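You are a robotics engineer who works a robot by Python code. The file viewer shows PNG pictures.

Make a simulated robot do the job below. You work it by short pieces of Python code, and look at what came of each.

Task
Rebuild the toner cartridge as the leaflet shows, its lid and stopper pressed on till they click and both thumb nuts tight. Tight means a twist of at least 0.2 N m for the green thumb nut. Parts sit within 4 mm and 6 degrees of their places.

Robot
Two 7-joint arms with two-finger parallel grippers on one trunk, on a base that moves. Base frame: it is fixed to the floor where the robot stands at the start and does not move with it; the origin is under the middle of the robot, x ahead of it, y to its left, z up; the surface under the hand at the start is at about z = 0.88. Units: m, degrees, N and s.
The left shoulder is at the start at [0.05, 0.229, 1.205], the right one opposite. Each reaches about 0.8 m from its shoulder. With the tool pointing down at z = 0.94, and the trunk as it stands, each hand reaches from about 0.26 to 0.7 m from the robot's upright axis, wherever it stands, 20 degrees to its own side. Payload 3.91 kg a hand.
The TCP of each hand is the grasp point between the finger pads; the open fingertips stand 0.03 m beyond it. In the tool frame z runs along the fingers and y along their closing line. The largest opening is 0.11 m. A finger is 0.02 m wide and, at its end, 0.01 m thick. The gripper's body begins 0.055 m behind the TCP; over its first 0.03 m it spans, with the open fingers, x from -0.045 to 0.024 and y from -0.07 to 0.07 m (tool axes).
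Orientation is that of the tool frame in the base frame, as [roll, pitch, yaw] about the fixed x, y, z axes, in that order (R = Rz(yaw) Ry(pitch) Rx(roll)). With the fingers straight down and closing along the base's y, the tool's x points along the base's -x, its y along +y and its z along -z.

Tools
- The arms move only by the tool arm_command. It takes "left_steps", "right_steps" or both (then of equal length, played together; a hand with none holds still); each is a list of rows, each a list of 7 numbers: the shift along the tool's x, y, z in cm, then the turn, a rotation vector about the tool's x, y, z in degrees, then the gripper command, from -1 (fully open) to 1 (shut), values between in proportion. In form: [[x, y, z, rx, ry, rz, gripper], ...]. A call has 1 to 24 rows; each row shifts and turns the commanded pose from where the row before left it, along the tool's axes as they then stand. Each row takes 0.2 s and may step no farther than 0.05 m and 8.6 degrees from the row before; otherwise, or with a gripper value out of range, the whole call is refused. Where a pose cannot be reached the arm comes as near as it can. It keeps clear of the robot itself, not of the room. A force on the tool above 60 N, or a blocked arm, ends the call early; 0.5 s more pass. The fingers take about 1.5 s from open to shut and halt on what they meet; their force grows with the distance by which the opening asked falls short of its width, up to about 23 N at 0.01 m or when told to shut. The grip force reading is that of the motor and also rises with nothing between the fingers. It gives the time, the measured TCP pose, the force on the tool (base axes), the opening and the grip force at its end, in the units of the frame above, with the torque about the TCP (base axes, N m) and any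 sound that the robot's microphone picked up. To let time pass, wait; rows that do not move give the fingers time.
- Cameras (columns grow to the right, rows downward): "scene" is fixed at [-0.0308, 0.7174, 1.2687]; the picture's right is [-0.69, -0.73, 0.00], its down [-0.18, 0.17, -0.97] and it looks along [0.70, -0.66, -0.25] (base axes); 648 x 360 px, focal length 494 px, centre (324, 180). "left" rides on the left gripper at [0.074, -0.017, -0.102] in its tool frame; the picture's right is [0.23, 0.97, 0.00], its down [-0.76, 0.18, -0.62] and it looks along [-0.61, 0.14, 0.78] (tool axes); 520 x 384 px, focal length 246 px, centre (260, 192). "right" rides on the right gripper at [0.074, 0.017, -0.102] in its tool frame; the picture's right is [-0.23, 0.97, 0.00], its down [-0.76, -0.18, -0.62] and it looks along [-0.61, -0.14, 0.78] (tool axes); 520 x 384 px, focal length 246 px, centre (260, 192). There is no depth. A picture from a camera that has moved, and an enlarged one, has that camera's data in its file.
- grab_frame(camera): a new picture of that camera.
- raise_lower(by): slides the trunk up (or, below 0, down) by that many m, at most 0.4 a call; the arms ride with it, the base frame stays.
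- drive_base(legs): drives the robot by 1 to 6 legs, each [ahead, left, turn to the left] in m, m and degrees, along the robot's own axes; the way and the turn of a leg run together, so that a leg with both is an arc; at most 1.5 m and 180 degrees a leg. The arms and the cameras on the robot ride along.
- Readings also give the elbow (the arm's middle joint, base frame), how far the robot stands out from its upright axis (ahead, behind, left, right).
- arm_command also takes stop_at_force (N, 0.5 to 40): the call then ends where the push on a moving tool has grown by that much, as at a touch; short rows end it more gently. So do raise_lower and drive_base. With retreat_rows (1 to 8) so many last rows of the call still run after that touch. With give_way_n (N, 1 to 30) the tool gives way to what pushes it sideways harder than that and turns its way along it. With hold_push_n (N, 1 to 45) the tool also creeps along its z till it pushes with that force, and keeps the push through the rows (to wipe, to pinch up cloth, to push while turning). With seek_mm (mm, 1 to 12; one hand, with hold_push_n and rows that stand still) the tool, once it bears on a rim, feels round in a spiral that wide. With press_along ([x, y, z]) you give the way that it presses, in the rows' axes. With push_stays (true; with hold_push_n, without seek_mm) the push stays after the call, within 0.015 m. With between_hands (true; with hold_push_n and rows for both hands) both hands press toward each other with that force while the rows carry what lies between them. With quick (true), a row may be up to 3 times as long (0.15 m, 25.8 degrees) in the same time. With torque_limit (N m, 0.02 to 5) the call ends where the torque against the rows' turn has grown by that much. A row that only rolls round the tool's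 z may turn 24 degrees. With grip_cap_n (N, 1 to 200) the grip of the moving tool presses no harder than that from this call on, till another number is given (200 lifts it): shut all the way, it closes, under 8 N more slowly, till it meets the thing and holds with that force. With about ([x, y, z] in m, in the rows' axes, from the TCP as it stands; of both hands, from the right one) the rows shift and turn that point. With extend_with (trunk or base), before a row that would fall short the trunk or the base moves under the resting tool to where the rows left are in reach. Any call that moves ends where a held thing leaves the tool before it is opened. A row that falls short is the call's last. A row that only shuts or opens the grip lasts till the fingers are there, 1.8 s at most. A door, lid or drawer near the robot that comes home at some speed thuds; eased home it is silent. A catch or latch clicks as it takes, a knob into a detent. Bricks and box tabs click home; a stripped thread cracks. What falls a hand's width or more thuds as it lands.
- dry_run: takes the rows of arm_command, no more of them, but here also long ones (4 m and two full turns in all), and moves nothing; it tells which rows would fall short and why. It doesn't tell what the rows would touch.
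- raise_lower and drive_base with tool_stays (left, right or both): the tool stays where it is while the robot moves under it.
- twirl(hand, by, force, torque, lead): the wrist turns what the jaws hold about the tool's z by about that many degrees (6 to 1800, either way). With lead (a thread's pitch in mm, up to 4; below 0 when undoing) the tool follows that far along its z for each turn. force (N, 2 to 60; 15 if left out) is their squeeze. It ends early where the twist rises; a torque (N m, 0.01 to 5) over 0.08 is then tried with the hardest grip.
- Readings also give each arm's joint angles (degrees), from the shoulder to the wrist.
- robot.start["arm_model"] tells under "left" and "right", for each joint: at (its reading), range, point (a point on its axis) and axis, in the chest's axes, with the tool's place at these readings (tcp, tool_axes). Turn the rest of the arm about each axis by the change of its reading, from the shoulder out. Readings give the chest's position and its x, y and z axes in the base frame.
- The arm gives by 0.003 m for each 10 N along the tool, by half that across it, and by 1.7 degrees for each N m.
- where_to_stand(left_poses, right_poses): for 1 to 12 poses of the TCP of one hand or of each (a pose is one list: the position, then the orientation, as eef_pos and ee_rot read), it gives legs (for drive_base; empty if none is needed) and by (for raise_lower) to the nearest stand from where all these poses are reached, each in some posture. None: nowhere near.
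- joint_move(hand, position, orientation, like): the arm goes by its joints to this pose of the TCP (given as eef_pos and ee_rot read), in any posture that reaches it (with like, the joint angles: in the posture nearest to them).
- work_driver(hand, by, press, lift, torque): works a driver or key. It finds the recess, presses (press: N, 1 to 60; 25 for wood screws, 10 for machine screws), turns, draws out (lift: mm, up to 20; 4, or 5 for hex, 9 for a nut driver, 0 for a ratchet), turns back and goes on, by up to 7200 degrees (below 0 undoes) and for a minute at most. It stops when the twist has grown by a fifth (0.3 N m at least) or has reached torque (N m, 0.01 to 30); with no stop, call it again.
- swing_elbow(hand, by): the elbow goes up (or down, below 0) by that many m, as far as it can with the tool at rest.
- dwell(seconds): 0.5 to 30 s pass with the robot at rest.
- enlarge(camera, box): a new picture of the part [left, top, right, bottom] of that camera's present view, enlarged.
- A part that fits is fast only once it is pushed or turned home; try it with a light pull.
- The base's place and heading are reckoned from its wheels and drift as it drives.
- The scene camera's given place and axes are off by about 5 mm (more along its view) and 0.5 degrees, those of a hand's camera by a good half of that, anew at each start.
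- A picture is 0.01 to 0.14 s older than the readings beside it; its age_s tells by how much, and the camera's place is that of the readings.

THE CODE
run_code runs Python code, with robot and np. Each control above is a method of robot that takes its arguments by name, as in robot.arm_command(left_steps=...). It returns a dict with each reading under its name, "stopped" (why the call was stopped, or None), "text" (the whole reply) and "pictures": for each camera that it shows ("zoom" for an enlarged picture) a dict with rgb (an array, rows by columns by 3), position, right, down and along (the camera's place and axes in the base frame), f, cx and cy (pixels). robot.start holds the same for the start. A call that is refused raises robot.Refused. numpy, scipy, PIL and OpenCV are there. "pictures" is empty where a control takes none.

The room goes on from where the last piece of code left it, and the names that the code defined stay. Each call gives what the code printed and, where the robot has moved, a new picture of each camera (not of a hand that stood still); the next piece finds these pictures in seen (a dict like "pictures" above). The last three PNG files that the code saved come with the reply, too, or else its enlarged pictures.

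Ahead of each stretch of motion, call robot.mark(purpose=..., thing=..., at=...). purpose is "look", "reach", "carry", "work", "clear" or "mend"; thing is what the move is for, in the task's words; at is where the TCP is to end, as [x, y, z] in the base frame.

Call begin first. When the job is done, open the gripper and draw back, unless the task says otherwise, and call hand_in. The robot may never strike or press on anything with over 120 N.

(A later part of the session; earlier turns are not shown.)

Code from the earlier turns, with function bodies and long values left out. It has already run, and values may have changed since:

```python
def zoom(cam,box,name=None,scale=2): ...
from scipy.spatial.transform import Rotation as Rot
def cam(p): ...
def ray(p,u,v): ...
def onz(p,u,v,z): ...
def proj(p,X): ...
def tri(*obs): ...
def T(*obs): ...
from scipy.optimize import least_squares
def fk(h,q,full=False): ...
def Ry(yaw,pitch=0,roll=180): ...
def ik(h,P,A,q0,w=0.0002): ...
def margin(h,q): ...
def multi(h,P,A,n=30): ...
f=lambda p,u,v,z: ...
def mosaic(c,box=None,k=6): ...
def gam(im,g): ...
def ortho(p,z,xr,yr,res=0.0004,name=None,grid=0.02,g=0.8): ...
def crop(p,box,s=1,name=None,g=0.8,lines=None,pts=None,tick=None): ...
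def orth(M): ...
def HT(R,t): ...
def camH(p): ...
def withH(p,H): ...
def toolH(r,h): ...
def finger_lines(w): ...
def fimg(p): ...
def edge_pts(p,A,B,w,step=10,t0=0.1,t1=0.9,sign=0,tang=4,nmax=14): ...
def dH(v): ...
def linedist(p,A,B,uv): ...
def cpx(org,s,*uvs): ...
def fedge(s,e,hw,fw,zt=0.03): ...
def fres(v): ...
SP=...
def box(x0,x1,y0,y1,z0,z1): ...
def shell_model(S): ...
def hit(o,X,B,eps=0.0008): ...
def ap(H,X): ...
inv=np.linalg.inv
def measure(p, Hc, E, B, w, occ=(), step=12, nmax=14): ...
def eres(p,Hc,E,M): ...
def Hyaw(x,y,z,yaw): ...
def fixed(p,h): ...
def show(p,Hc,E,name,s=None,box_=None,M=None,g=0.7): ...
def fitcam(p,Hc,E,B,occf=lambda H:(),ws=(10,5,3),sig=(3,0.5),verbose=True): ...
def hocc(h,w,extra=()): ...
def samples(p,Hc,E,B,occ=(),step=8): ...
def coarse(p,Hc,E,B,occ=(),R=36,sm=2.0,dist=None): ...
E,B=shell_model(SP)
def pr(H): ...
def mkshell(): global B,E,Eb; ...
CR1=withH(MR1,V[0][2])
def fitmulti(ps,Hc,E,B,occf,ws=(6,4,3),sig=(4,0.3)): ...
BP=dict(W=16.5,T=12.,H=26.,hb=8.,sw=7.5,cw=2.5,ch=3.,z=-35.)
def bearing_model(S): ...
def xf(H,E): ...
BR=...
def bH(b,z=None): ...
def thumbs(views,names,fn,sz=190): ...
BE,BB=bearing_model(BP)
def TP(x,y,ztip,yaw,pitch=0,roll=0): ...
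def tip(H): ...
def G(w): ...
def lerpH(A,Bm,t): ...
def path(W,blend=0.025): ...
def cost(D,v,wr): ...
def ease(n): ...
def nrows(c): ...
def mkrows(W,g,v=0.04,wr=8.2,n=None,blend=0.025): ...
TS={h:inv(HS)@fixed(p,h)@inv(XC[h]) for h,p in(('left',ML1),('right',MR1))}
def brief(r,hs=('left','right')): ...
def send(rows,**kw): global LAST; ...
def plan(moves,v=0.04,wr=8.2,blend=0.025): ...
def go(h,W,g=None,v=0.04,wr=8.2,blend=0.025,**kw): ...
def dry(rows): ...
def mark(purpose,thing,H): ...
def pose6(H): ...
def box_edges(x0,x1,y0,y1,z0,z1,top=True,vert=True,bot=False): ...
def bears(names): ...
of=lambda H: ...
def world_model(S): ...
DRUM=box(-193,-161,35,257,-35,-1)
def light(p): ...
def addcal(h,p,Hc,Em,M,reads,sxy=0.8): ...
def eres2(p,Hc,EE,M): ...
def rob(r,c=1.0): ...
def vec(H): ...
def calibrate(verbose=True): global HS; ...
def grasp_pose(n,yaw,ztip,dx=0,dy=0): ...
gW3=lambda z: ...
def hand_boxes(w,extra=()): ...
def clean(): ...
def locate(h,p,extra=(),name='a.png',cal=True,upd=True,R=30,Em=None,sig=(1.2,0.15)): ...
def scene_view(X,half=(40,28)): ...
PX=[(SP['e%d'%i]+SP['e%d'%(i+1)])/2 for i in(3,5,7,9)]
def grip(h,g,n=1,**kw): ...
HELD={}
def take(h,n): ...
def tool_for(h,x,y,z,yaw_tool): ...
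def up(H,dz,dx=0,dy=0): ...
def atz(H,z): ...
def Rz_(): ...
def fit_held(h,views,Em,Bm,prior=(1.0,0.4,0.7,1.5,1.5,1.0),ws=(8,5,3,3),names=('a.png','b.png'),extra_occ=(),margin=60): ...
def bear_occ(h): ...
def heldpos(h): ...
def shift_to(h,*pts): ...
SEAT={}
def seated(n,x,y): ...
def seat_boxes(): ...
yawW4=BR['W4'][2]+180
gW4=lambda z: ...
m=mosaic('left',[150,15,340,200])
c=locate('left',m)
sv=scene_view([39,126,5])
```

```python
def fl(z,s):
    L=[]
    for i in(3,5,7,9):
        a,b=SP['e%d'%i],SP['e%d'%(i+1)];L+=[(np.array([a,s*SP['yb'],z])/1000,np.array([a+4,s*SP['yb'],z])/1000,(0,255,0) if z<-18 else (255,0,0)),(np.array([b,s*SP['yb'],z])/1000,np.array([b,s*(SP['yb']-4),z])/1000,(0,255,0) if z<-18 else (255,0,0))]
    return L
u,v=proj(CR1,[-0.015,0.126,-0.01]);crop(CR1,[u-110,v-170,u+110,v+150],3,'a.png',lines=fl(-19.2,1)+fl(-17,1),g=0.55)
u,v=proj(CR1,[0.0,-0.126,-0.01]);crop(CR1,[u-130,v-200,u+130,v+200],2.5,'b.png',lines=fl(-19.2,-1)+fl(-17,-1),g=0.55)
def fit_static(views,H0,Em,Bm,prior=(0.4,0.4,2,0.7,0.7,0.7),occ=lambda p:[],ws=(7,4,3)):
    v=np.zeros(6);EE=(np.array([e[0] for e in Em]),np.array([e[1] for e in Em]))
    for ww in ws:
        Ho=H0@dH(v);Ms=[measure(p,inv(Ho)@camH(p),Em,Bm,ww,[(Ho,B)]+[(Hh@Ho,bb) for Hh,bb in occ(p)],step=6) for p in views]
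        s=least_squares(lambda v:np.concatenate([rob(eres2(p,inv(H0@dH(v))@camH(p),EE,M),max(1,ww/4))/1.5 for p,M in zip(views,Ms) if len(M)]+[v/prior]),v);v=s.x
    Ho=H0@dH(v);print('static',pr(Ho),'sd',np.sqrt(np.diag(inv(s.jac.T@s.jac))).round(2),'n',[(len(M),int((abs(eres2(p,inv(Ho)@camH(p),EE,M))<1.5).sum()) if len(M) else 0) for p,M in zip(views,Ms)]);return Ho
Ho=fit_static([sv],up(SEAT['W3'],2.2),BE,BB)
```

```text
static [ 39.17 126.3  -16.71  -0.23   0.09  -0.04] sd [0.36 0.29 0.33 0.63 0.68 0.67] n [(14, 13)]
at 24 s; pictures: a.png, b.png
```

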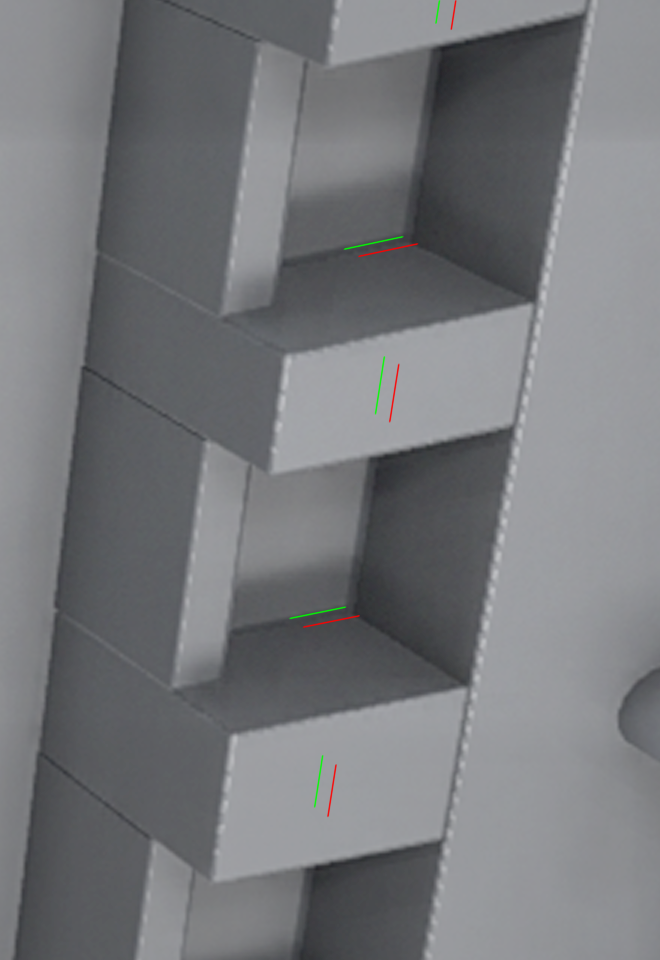

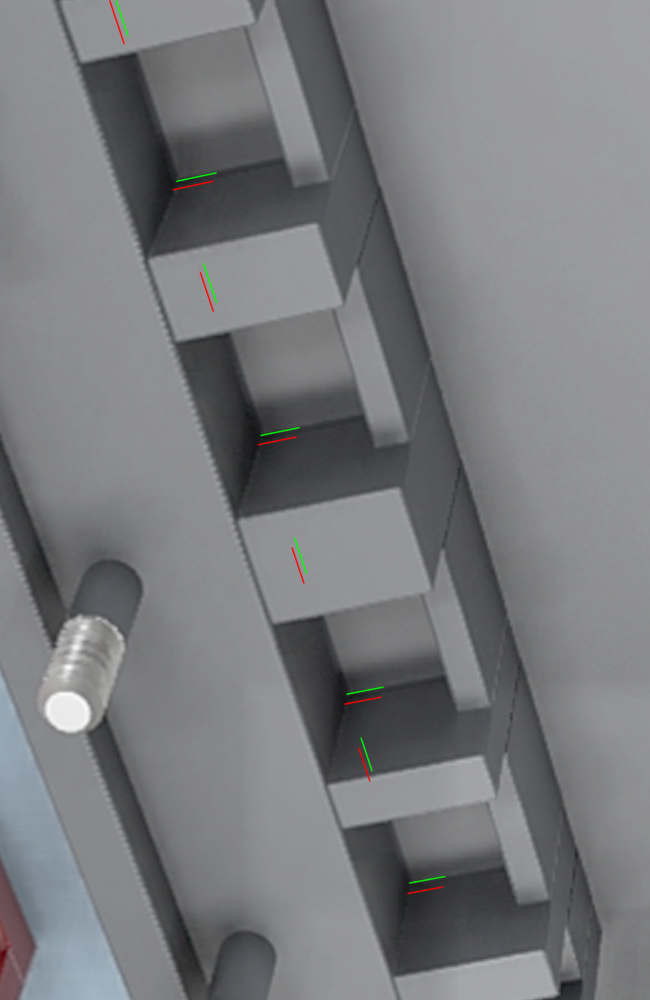

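```python
SP['zp']=-17.;mkshell();E=[e for e in E if not(abs(e[0][2]+0.017)<1e-6 and abs(e[1][2]+0.017)<1e-6)];Eb=[e for e in E if e[0][0]<0.067]
seated('W3',39.1,126.2)
def seat_boxes(): return [box(H[0,3]*1000-9,H[0,3]*1000+9,H[1,3]*1000-6.5,H[1,3]*1000+6.5,-17,8.5) for H in SEAT.values()]
XOCC=[DRUM]+seat_boxes()
TS['left']=atz(TS['left'],5.4)
r=go('left',[gW4(-2),gW4(-17)],v=0.008,blend=0.004,stop_at_force=4)
assert not r['stopped']
take('left','W4')
r=grip('left',1.0)
hv=tool_for('left',PX[2],124.8,4,180)
mark("carry","white bearing",tool_for('left',PX[2],126.1,-17,180))
r=go('left',[atz(TS['left'],62),atz(hv,62),hv],v=0.03,blend=0.02)
m=mosaic('left',[170,20,340,200]);c=locate('left',m,bear_occ('left'),name='c.png')
sv=scene_view([16,126,12]);Ho=fit_held('left',[c,sv],BE,BB,prior=(1.5,0.4,1.5,0.4,1.5,0.5),ws=(14,8,5,3,3))
```

```text
t 25.5 stopped None
  left read [  9.34 276.14 -15.44 126.84   0.13  -0.4 ] est [  8.86 277.57 -17.   126.77   0.     0.  ] F [0.2, -0.5, -0.3] T [-0.02, 0.01, 0.05] w 0.0169 gf 0.1 q [82.6, 35.9, -90.7, 68.4, 86.1, -83.5, -21.7]
  ["left joints allow a turn about the tool's z of: [150.0, -190.0]"]
held [  0.     0.    48.18 180.     0.   180.  ]
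t 26.1 stopped None
  left read [  9.24 276.13 -15.34 126.84   0.13  -0.4 ] est [  8.86 277.57 -17.   126.77   0.     0.  ] F [-0.8, 0.9, 0.6] T [0.01, 0.0, 0.02] w 0.0113 gf 22.6 q [82.6, 35.9, -90.6, 68.4, 86.1, -83.4, -21.6]
  ["left joints allow a turn about the tool's z of: [150.0, -190.0]"]
t 28.9 stopped None
  left read [ 16.08 122.57  22.2  180.54  -0.29  -0.22] est [ 16.   124.8   22.18 180.     0.     0.  ] F [0.3, 0.0, -0.4] T [0.0, 0.02, -0.02] w 0.0112 gf 22.6 q [85.6, 16.5, -88.7, 62.3, 86.1, -88.4, 45.1]
  ["left joints allow a turn about the tool's z of: [210.0, -120.0]"]
locate left n 158 inl 144 med 0.24 coarse 4.3 
  vision [ 16.12 123.7   21.52 180.55  -0.41  -0.23] 
  pred   [ 16.   124.8   22.18 180.     0.     0.  ] 
  read   [ 16.38 123.2   21.96 180.51  -0.26  -0.18] sd [0.07 0.11 0.11 0.1  0.08 0.05]
held dv [ 0.08 -0.14 -0.35  0.49 -0.8  -0.4 ] sd [0.11 0.08 0.2  0.26 0.16 0.3 ] n [(103, 88), (21, 18)] 
  in shell frame [ 15.97 123.69   3.69  -0.07  -0.57   0.94]
at 29 s; pictures: scene, left, c.png, a.png, b.png
```

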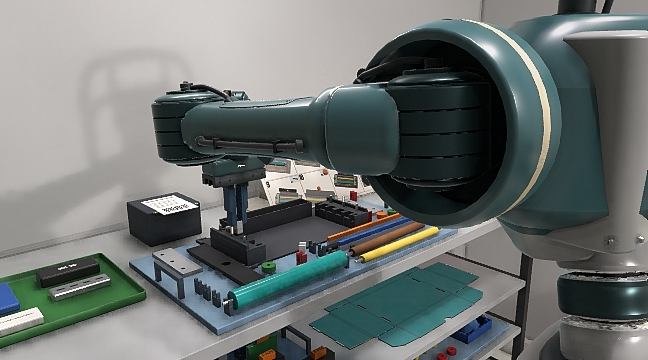

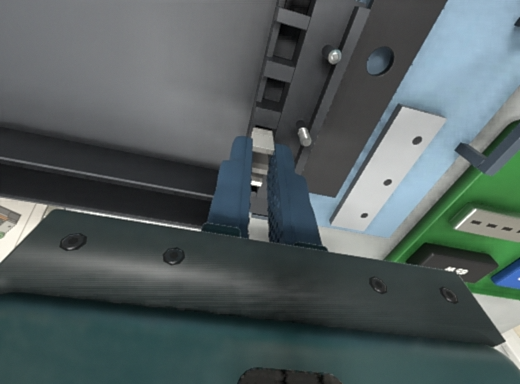

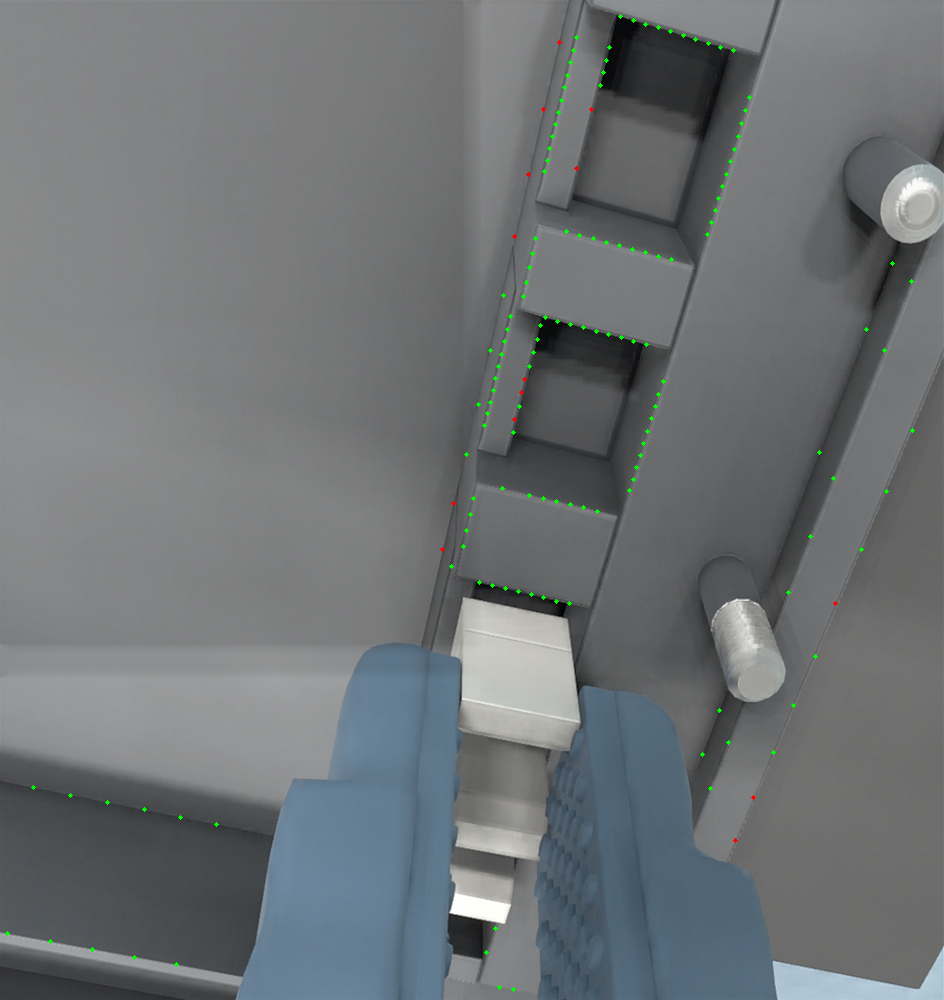

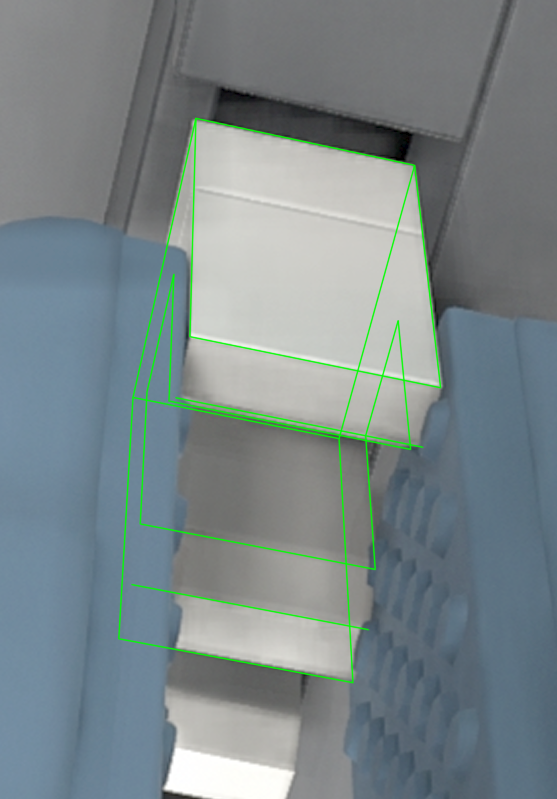

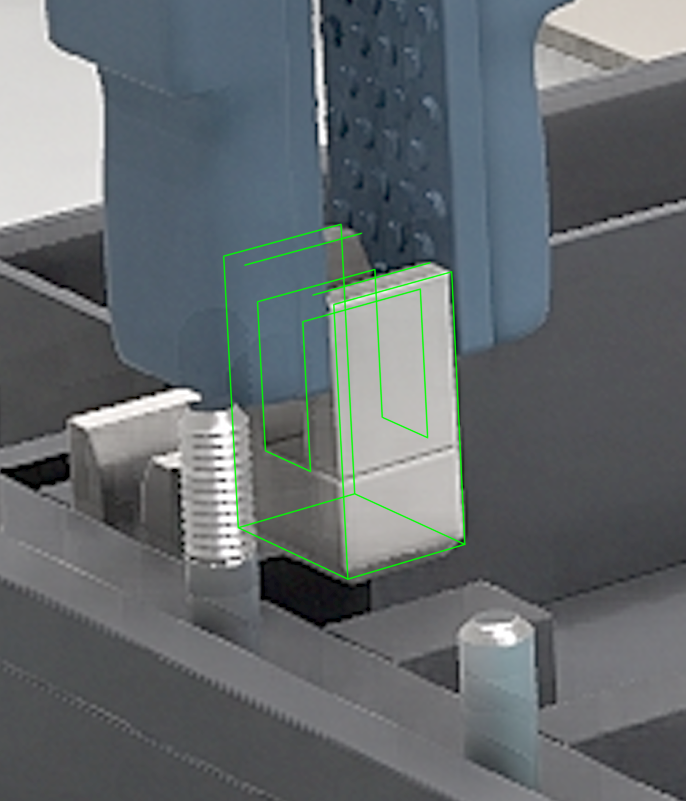

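```python
def enter(h,x,s,y1=124.6,y2=125.7,z2=-7.5,F=2.5):
    return go(h,shift_to(h,(x,s*y1,1.5),(x,s*(y1+0.2),-2),(x,s*y2,z2)),v=0.0018,blend=0.001,stop_at_force=F)
def check(h,X,box=(170,60,340,190),scene=True,prior=(0.4,0.2,0.4,0.3,1.0,0.3),names=('a.png','b.png'),**kw):
    global c,sv
    m=mosaic(h,list(box));c=locate(h,m,bear_occ(h),name=None)
    vs=[c]
    if scene: sv=scene_view(X);vs.append(sv)
    return fit_held(h,vs,BE,BB,prior=prior,names=names,**kw)
r=enter('left',PX[2],1)
Ho=check('left',[16,126,5])
```

```text
t 31.0 stopped None
  left read [ 15.27 125.75  11.7  180.34  -0.29  -0.12] est [ 16.14 125.71  10.34 180.55  -0.41  -0.23] F [-1.5, 0.0, -0.3] T [0.03, 0.0, 0.01] w 0.0112 gf 23.0 q [84.6, 16.6, -88.9, 62.1, 85.5, -87.5, 44.7]
  ["left joints allow a turn about the tool's z of: [210.0, -130.0]"]
locate left n 102 inl 93 med 0.34 coarse 3.88 
  vision [ 16.36 125.52  11.58 180.35  -0.4   -0.22] 
  pred   [ 16.14 125.71  10.34 180.55  -0.41  -0.23] 
  read   [ 16.06 125.55  11.73 180.34  -0.28  -0.12] sd [0.07 0.11 0.15 0.11 0.09 0.09]
held dv [ 0.   -0.01  0.08  0.19  0.09 -0.08] sd [0.19 0.07 0.22 0.22 0.32 0.22] n [(93, 79), (16, 12)] 
  in shell frame [ 16.21 125.49  -6.34  -0.28  -0.49   0.83]
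at 31 s; pictures: scene, left, a.png, b.png
```

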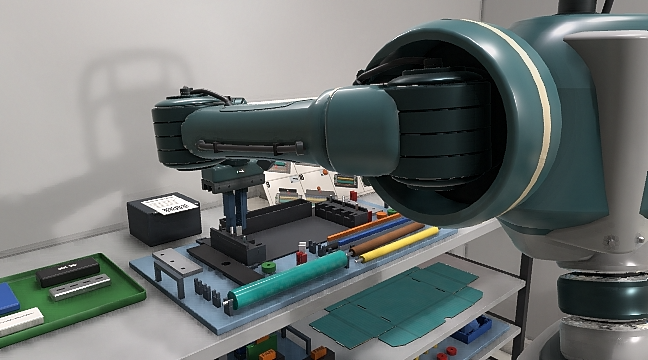

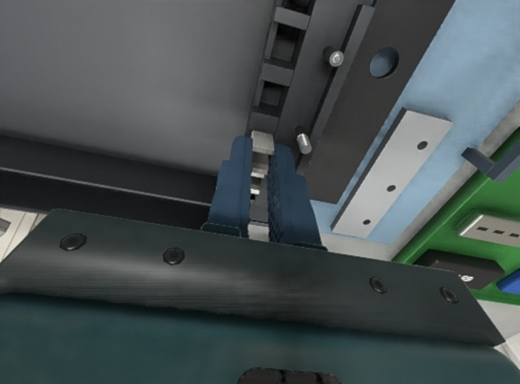

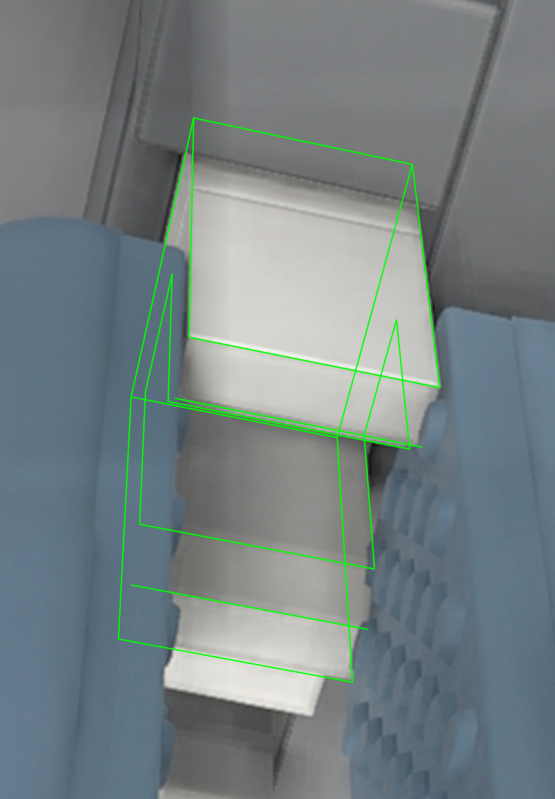

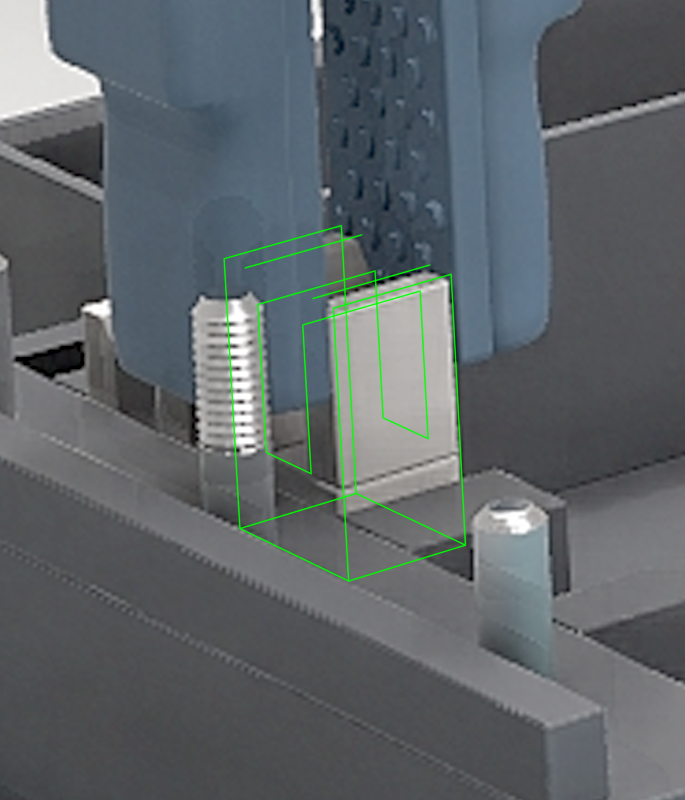

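```python
def seat(h,x,s,y=126.2,z=-16.6,F=3): return go(h,shift_to(h,(x,s*y,-9),(x,s*y,z)),v=0.002,blend=0.001,stop_at_force=F)
r=seat('left',16.0,1)
assert not r['stopped']
mark("clear","white bearing",up(TS['left'],40))
r=grip('left',G(15.5));seated('W4',PX[2],126.1);XOCC=[DRUM]+seat_boxes()
yawW2=BR['W2'][2]+270
gW2=lambda z:grasp_pose('W2',yawW2,z,-3.5)
mark("reach","white bearing (middle)",gW2(-17))
r=go('left',[atz(TS['left'],48),gW2(45),gW2(4)],lambda t,H:G(15.5) if t<0.3 else G(21),v=0.03,blend=0.02)
m=mosaic('left',[170,15,340,200]);c=locate('left',m)
sv=scene_view([16,126,5]);Ho=fit_static([sv],SEAT['W4'],BE,BB);crop(sv,[100,40,380,296],3.2,'b.png',lines=xf(SEAT['W4'],BE),g=0.6);
```

```text
t 32.7 stopped None
  left read [ 17.4  126.34   1.   180.54  -0.39  -0.22] est [ 16.15 126.22   1.32 180.35  -0.4   -0.22] F [0.0, 0.3, 0.6] T [0.0, 0.01, 0.0] w 0.0112 gf 22.7 q [84.1, 16.5, -90.5, 61.6, 85.9, -85.7, 44.4]
  ["left joints allow a turn about the tool's z of: [210.0, -130.0]"]
t 33.3 stopped None
  left read [ 17.46 126.09   1.1  180.34  -0.29  -0.12] est [ 16.15 126.22   1.32 180.35  -0.4   -0.22] F [0.8, -0.6, -0.3] T [0.01, 0.01, -0.02] w 0.0152 gf 0.1 q [84.1, 16.5, -90.5, 61.7, 85.9, -85.7, 44.5]
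  ["left joints allow a turn about the tool's z of: [210.0, -130.0]"]
t 35.8 stopped None
  left read [-85.06  52.27   6.15 225.34   0.09   0.07] est [-87.9   52.97   4.   225.52   0.     0.  ] F [0.4, -0.9, 0.0] T [-0.02, 0.0, -0.02] w 0.0212 gf 0.0 q [83.4, 17.6, -90.9, 87.3, 83.9, -86.7, 114.0]
  ["left joints allow a turn about the tool's z of: [280.0, -60.0]"]
locate left n 175 inl 133 med 0.87 coarse 4.41 
  vision [-85.91  52.54   3.92 225.28   0.17  -0.19] 
  pred   [-87.9   52.97   4.   225.52   0.     0.  ] 
  read   [-85.29  52.47   5.25 225.38   0.12  -0.  ] sd [0.1  0.09 0.14 0.1  0.11 0.04]
static [ 16.14 126.33 -16.75  -0.26   0.15  -0.08] sd [0.37 0.32 0.31 0.64 0.66 0.68] n [(13, 10)]
at 36 s; pictures: scene, left, a.png, b.png
```

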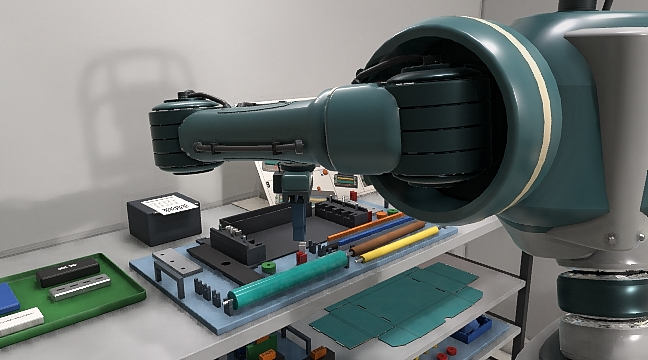

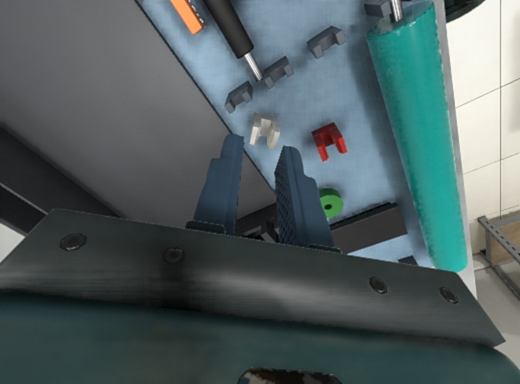

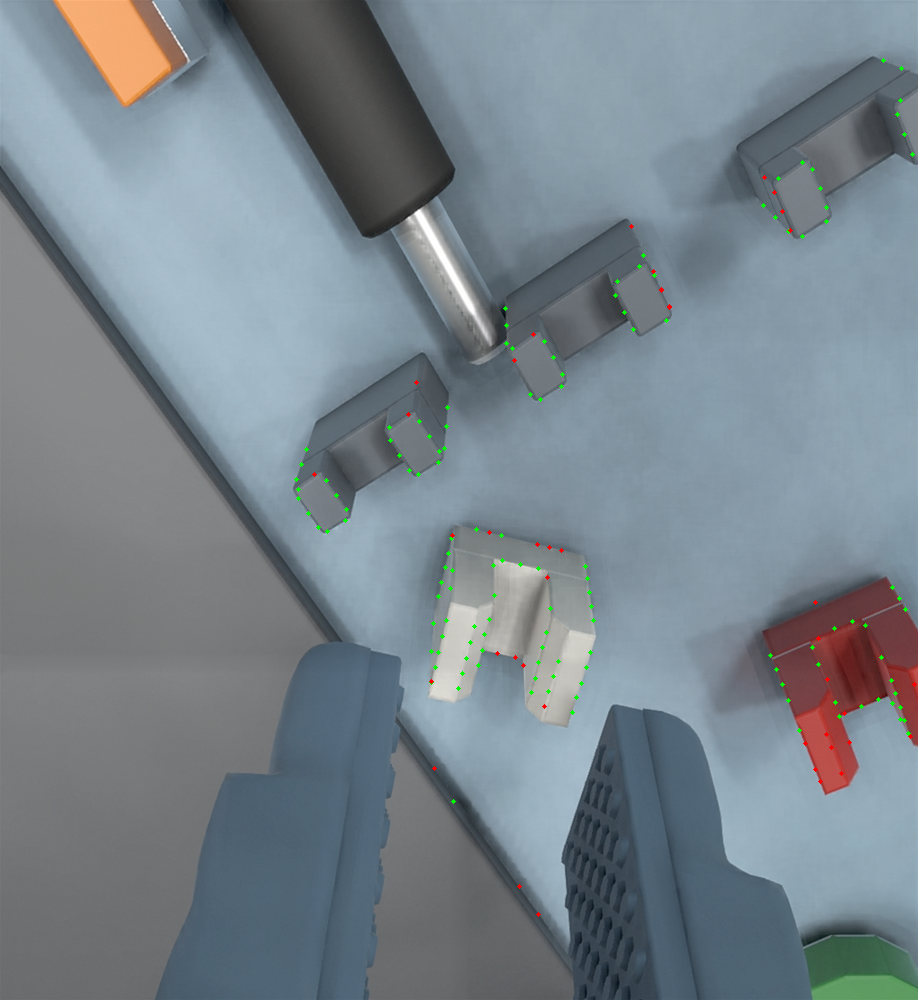

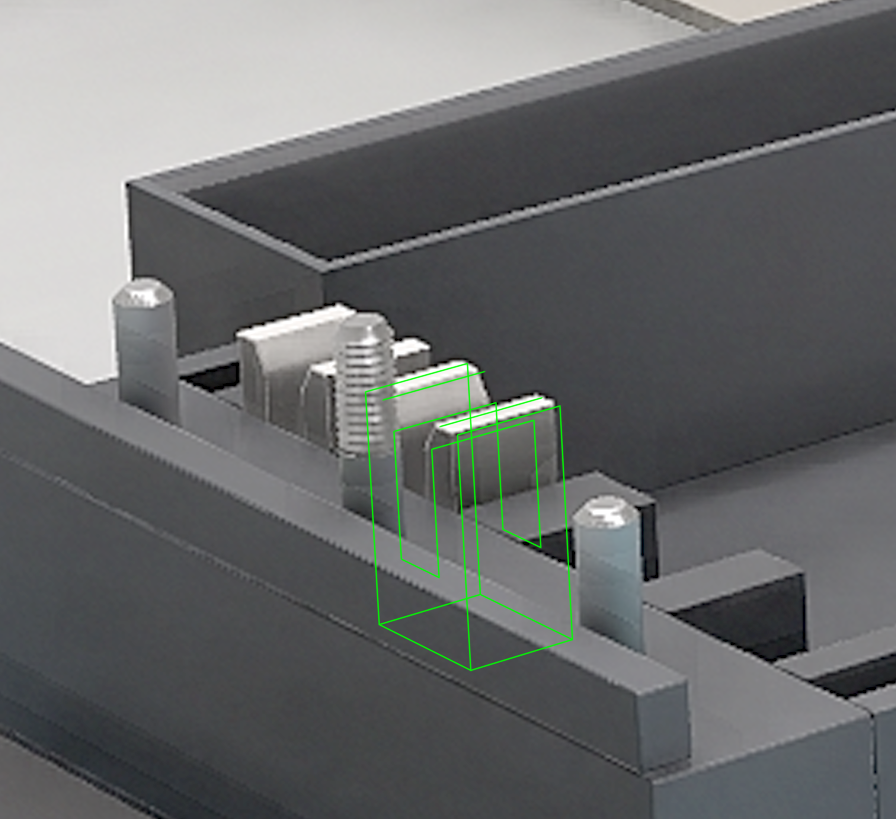

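```python
r=go('left',[gW2(-3),gW2(-17)],v=0.008,blend=0.004,stop_at_force=4)
assert not r['stopped']
take('left','W2')
r=grip('left',1.0)
hv=tool_for('left',PX[0],124.6,4,270)
mark("carry","white bearing",tool_for('left',PX[0],126.1,-17,270))
r=go('left',[atz(TS['left'],50),atz(hv,52),hv],v=0.03,blend=0.02)
m=mosaic('left',[150,40,330,200]);c=locate('left',m,bear_occ('left'),name='c.png')
sv=scene_view([PX[0],126,12]);Ho=fit_held('left',[c,sv],BE,BB,prior=(1.5,0.4,1.5,0.4,1.5,0.5),ws=(14,8,5,3,3))
```

```text
t 37.1 stopped None
  left read [-87.78  54.04 -16.54 225.84   0.09  -0.13] est [-87.9   52.97 -17.   225.52  -0.     0.  ] F [-0.4, 0.5, 0.3] T [0.01, 0.01, 0.0] w 0.0212 gf 0.1 q [81.3, 17.8, -91.9, 87.4, 81.9, -85.0, 114.6]
  ["left joints allow a turn about the tool's z of: [280.0, -60.0]"]
held [  3.5    0.    48.18 180.     0.   -90.  ]
t 37.7 stopped None
  left read [-87.88  53.94 -16.04 225.84   0.09  -0.13] est [-87.9   52.97 -17.   225.52  -0.     0.  ] F [0.3, -0.5, 0.9] T [0.02, 0.0, 0.0] w 0.0159 gf 23.0 q [81.3, 17.8, -91.9, 87.4, 81.9, -85.0, 114.6]
  ["left joints allow a turn about the tool's z of: [280.0, -60.0]"]
t 40.3 stopped None
  left read [-40.47 127.64  24.42 270.04   0.08   0.09] est [-39.12 128.1   22.18 270.     0.     0.  ] F [-0.2, 0.1, -1.2] T [0.0, -0.01, -0.03] w 0.0159 gf 23.2 q [84.6, 25.5, -88.5, 82.4, 85.1, -88.6, 145.7]
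  ["left joints allow a turn about the tool's z of: [310.0, -20.0]"]
locate left n 147 inl 137 med 0.68 coarse 4.65 
  vision [-40.21 128.92  22.74 270.18   0.15   0.12] 
  pred   [-39.12 128.1   22.18 270.     0.     0.  ] 
  read   [-40.27 129.12  23.65 270.08   0.18   0.13] sd [0.13 0.12 0.14 0.12 0.1  0.06]
held dv [-0.21  0.07 -0.44  0.18  0.31  0.19] sd [0.1  0.06 0.18 0.16 0.58 0.24] n [(101, 74), (25, 23)] 
  in shell frame [-40.23 125.66   4.99  -0.2   -0.33  -0.01]
at 40 s; pictures: scene, left, c.png, a.png, b.png
```

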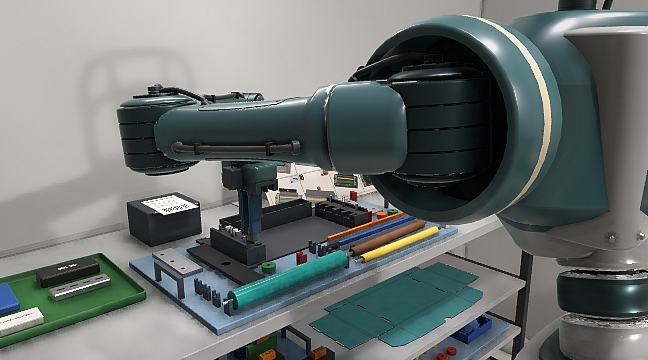

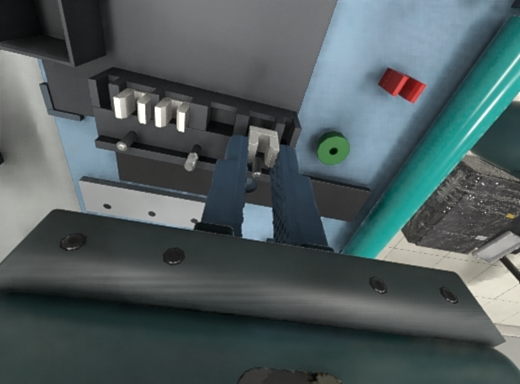

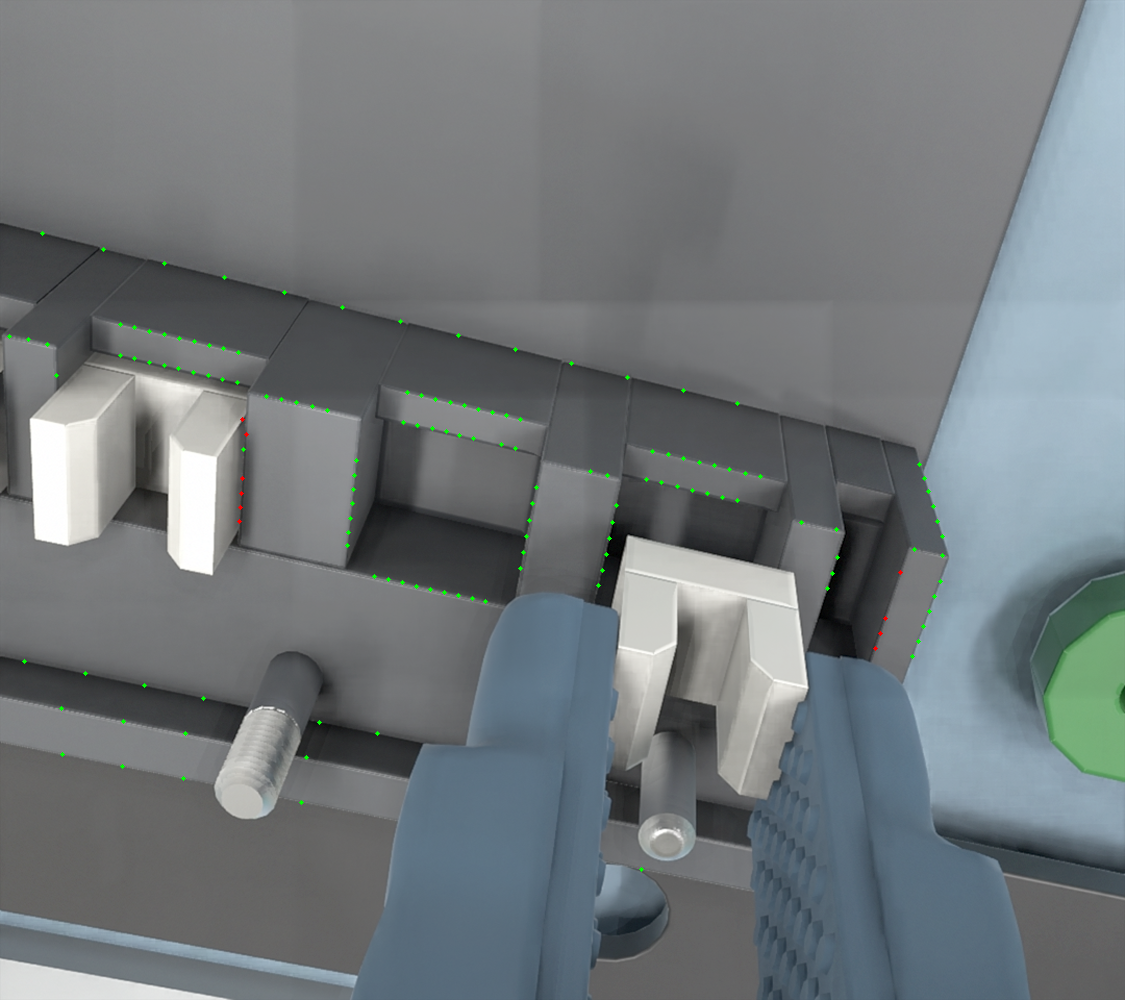

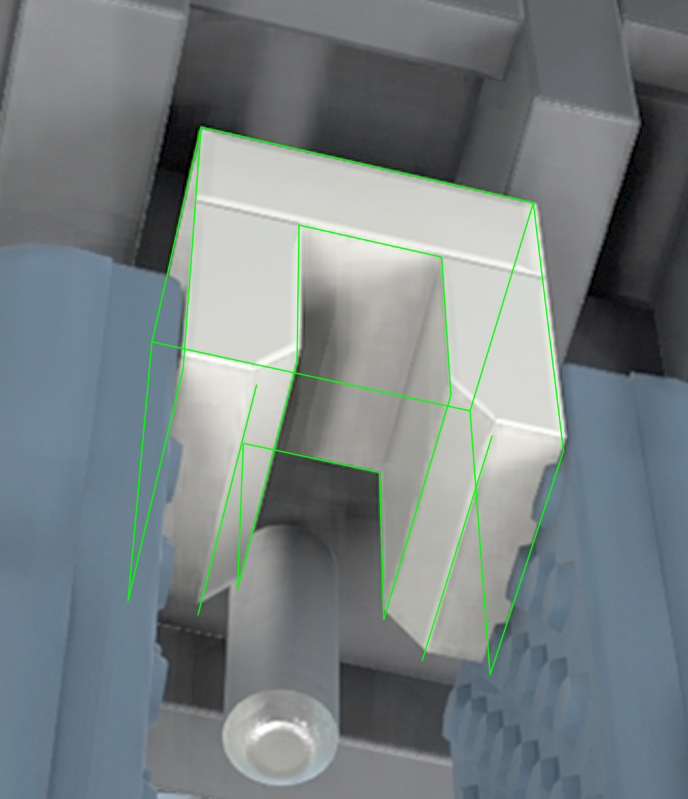

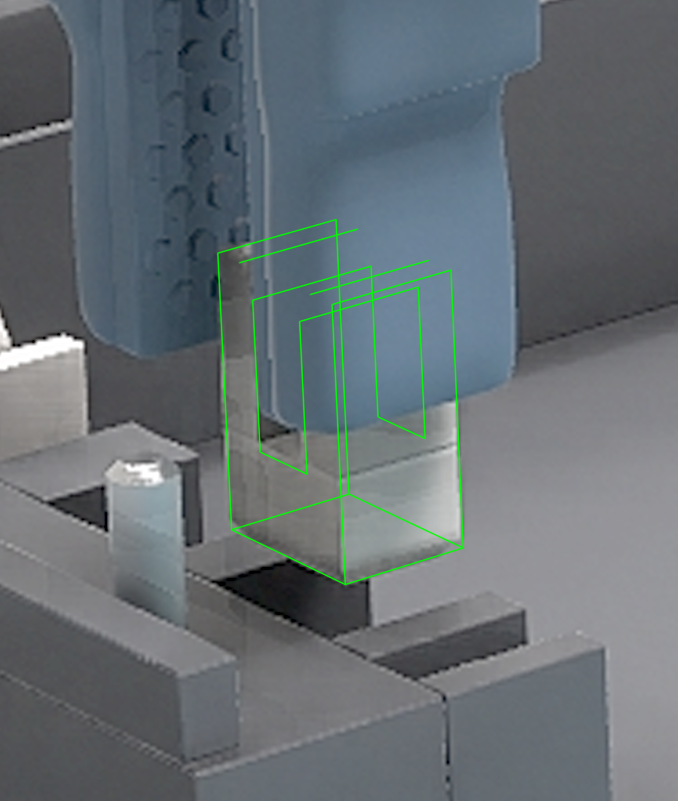

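```python
BP['H']=24.5;BE,BB=bearing_model(BP)
r=go('left',shift_to('left',(PX[0],124.8,1.2)),v=0.002,stop_at_force=2.5)
Ho=check('left',[PX[0],126,10],box=(160,60,330,190),prior=(0.6,0.2,0.6,0.3,1.5,0.3))
```

```text
t 41.2 stopped None
  left read [-40.28 127.94  19.82 270.04   0.08   0.09] est [-39.1  128.06  18.95 270.18   0.15   0.12] F [0.5, 0.2, 0.5] T [0.01, 0.02, -0.01] w 0.0159 gf 23.0 q [84.3, 25.3, -88.6, 82.1, 84.8, -88.3, 145.5]
  ["left joints allow a turn about the tool's z of: [310.0, -20.0]"]
locate left n 114 inl 109 med 0.78 coarse 4.75 
  vision [-39.88 128.22  19.03 270.13   0.14   0.13] 
  pred   [-39.1  128.06  18.95 270.18   0.15   0.12] 
  read   [-39.2  128.36  19.71 270.05   0.16   0.14] sd [0.14 0.12 0.16 0.12 0.11 0.07]
held dv [ 0.19 -0.04 -0.37  0.18  0.4   0.02] sd [0.09 0.05 0.16 0.15 0.59 0.21] n [(100, 78), (27, 24)] 
  in shell frame [-39.87 124.78   1.65  -0.58  -0.5   -0.09]
at 41 s; pictures: scene, left, a.png, b.png
```

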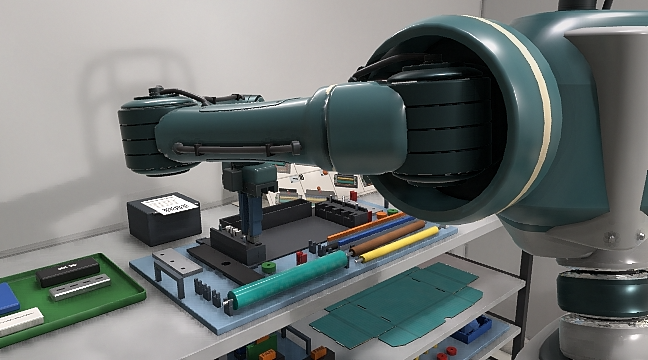

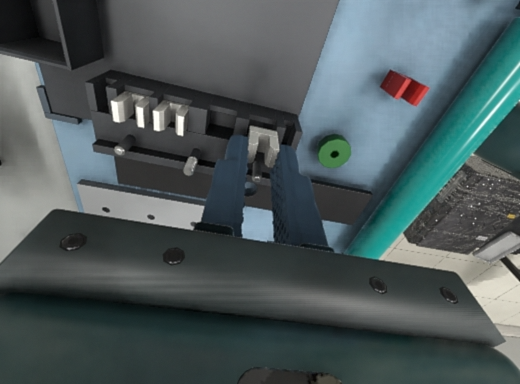

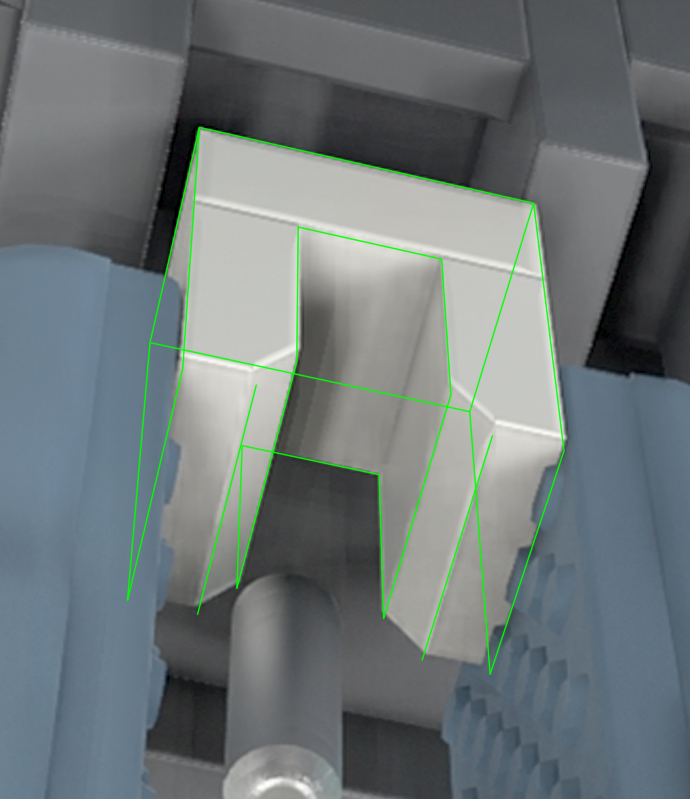

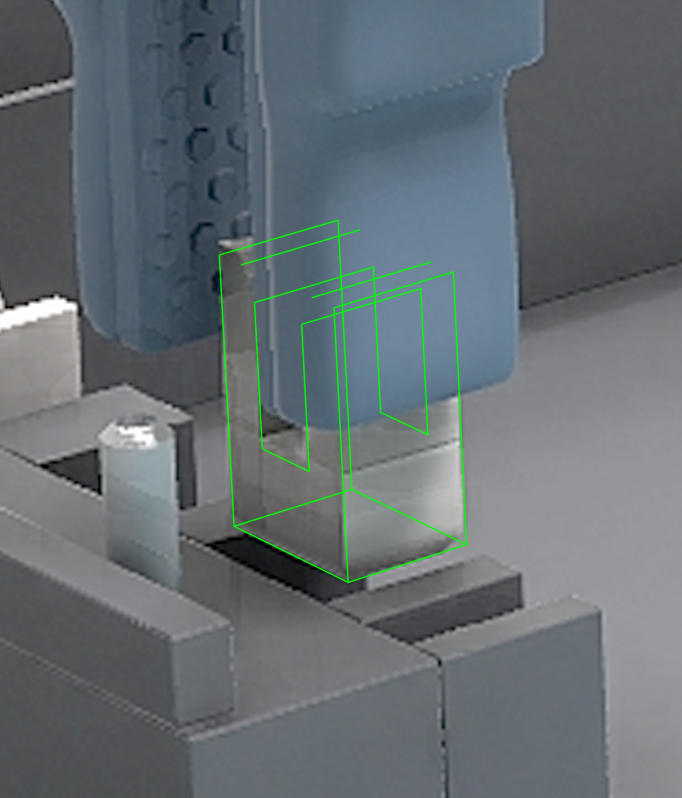

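```python
BP['H']=25.;BE,BB=bearing_model(BP)
H_=HELD['left'].copy();HELD['left'][:3,:3]=Rot.from_euler('y',-2.5,degrees=True).as_matrix()@H_[:3,:3]
Ho=fit_held('left',[c,sv],BE,BB,prior=(0.6,0.2,0.6,0.3,2.5,0.3),ws=(5,4,3,3),names=('c.png',None))
r=go('left',shift_to('left',(PX[0],124.8,1.0),(PX[0],124.9,-2),(PX[0],125.7,-7.5)),v=0.0015,blend=0.0005,stop_at_force=2.5)
Ho=check('left',[PX[0],126,5],box=(160,60,330,190))
```

```text
held dv [-0.05 -0.03  0.01 -0.12  1.62  0.03] sd [0.09 0.05 0.16 0.15 0.61 0.21] n [(104, 82), (27, 24)] 
  in shell frame [-39.84 124.82   1.63   0.29  -0.38  -0.12]
t 43.2 stopped None
  left read [-40.   128.94  10.12 270.04   0.08   0.09] est [-39.16 129.1    9.9  270.13   0.14   0.13] F [-0.8, -0.3, -0.4] T [0.03, 0.02, 0.0] w 0.0159 gf 22.7 q [83.3, 25.3, -88.9, 81.8, 84.1, -87.4, 145.3]
  ["left joints allow a turn about the tool's z of: [310.0, -30.0]"]
locate left n 98 inl 90 med 0.46 coarse 4.86 
  vision [-39.41 128.91   9.2  270.14   0.12   0.08] 
  pred   [-39.16 129.1    9.9  270.13   0.14   0.13] 
  read   [-39.48 129.24   9.63 270.01   0.12   0.1 ] sd [0.11 0.1  0.14 0.12 0.1  0.07]
held dv [ 0.1   0.02 -0.18 -0.1   0.32 -0.04] sd [0.11 0.05 0.2  0.15 0.56 0.21] n [(107, 85), (11, 9)] 
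  in shell frame [-39.4  125.4   -8.02  -0.08  -0.26  -0.07]
at 43 s; pictures: scene, left, c.png, a.png, b.png
```

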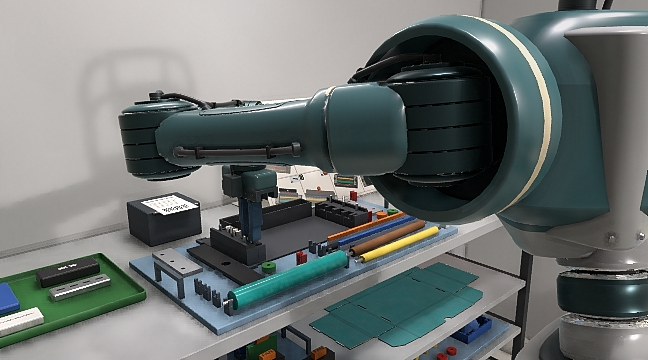

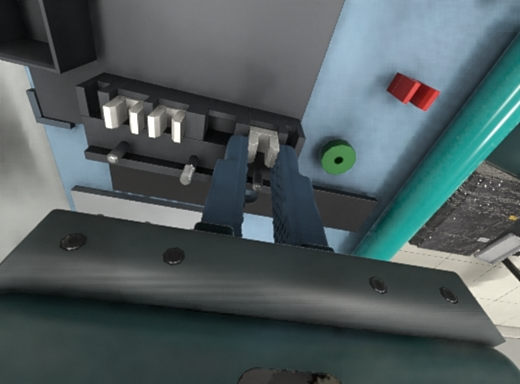

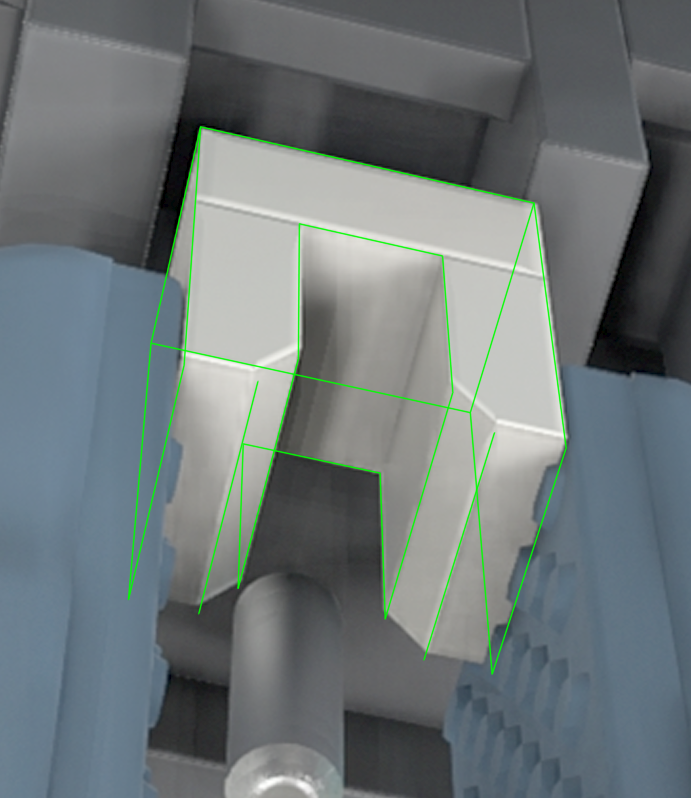

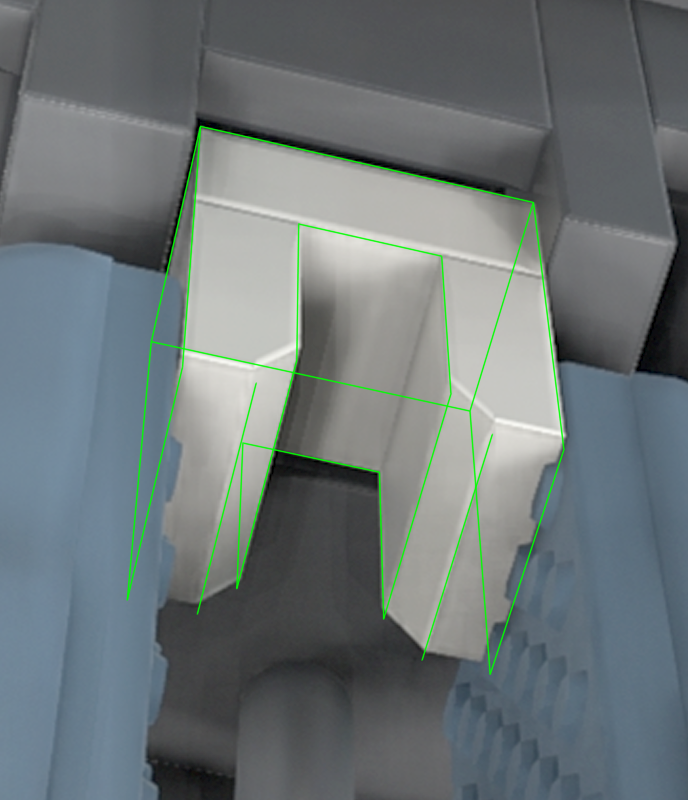

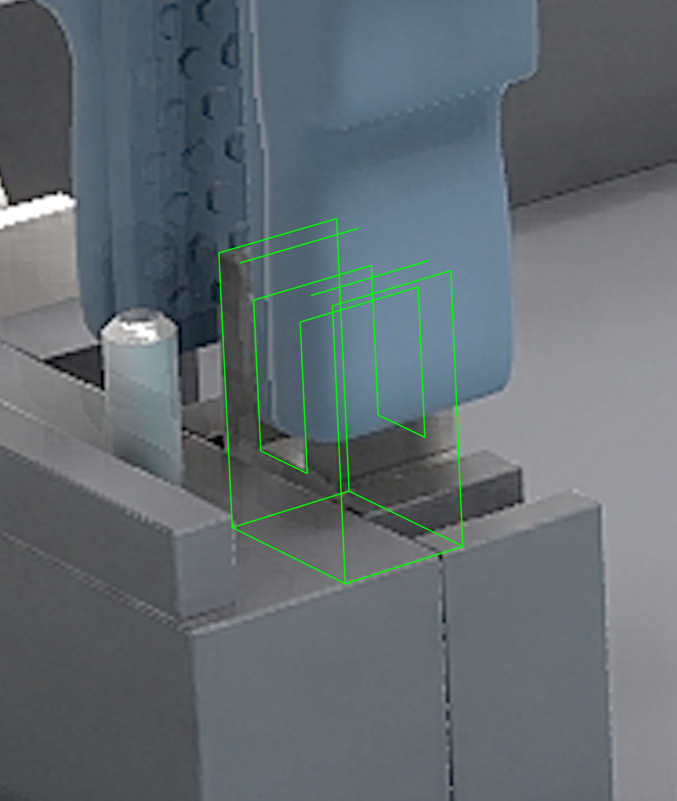

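```python
_bm=bearing_model
def bearing_model(S):
    E_,B_=_bm(S);w,t,H,hb,s,cw,ch=S['W']/2,S['T']/2,S['H'],S['hb'],S['sw']/2,S['cw'],S['ch']
    for a in(-1,1):
        for b in(-1,1):
            E_.append((np.array([a*w,b*t,H])/1000,np.array([a*(s+cw),b*t,H])/1000));E_.append((np.array([a*s,b*t,H-ch])/1000,np.array([a*(s+cw),b*t,H])/1000))
    return E_,B_
BE,BB=bearing_model(BP)
Ho=fit_held('left',[c,sv],BE,BB,prior=(0.6,0.2,0.6,0.3,2.5,0.3),ws=(8,6,4,3),names=('c.png',None))
r=go('left',shift_to('left',(-39.2,126.3,-8.8),(-39.2,126.3,-16.3)),v=0.0015,blend=0.0005,stop_at_force=3)
```

```text
held dv [-0.14  0.01  0.19 -0.11 -1.53  0.02] sd [0.09 0.05 0.19 0.14 0.18 0.2 ] n [(124, 105), (20, 12)] 
  in shell frame [-39.41 125.54  -8.21   1.45  -0.14  -0.09]
t 44.8 stopped None
  left read [-37.73 130.24   2.32 270.04   0.08   0.19] est [-39.21 129.68   1.11 270.14   0.12   0.08] F [0.5, -0.6, 0.3] T [-0.04, -0.02, 0.01] w 0.0159 gf 22.8 q [82.5, 25.1, -89.2, 81.3, 83.4, -86.7, 145.1]
  ["left joints allow a turn about the tool's z of: [310.0, -30.0]"]
at 45 s; pictures: scene, left, c.png
```

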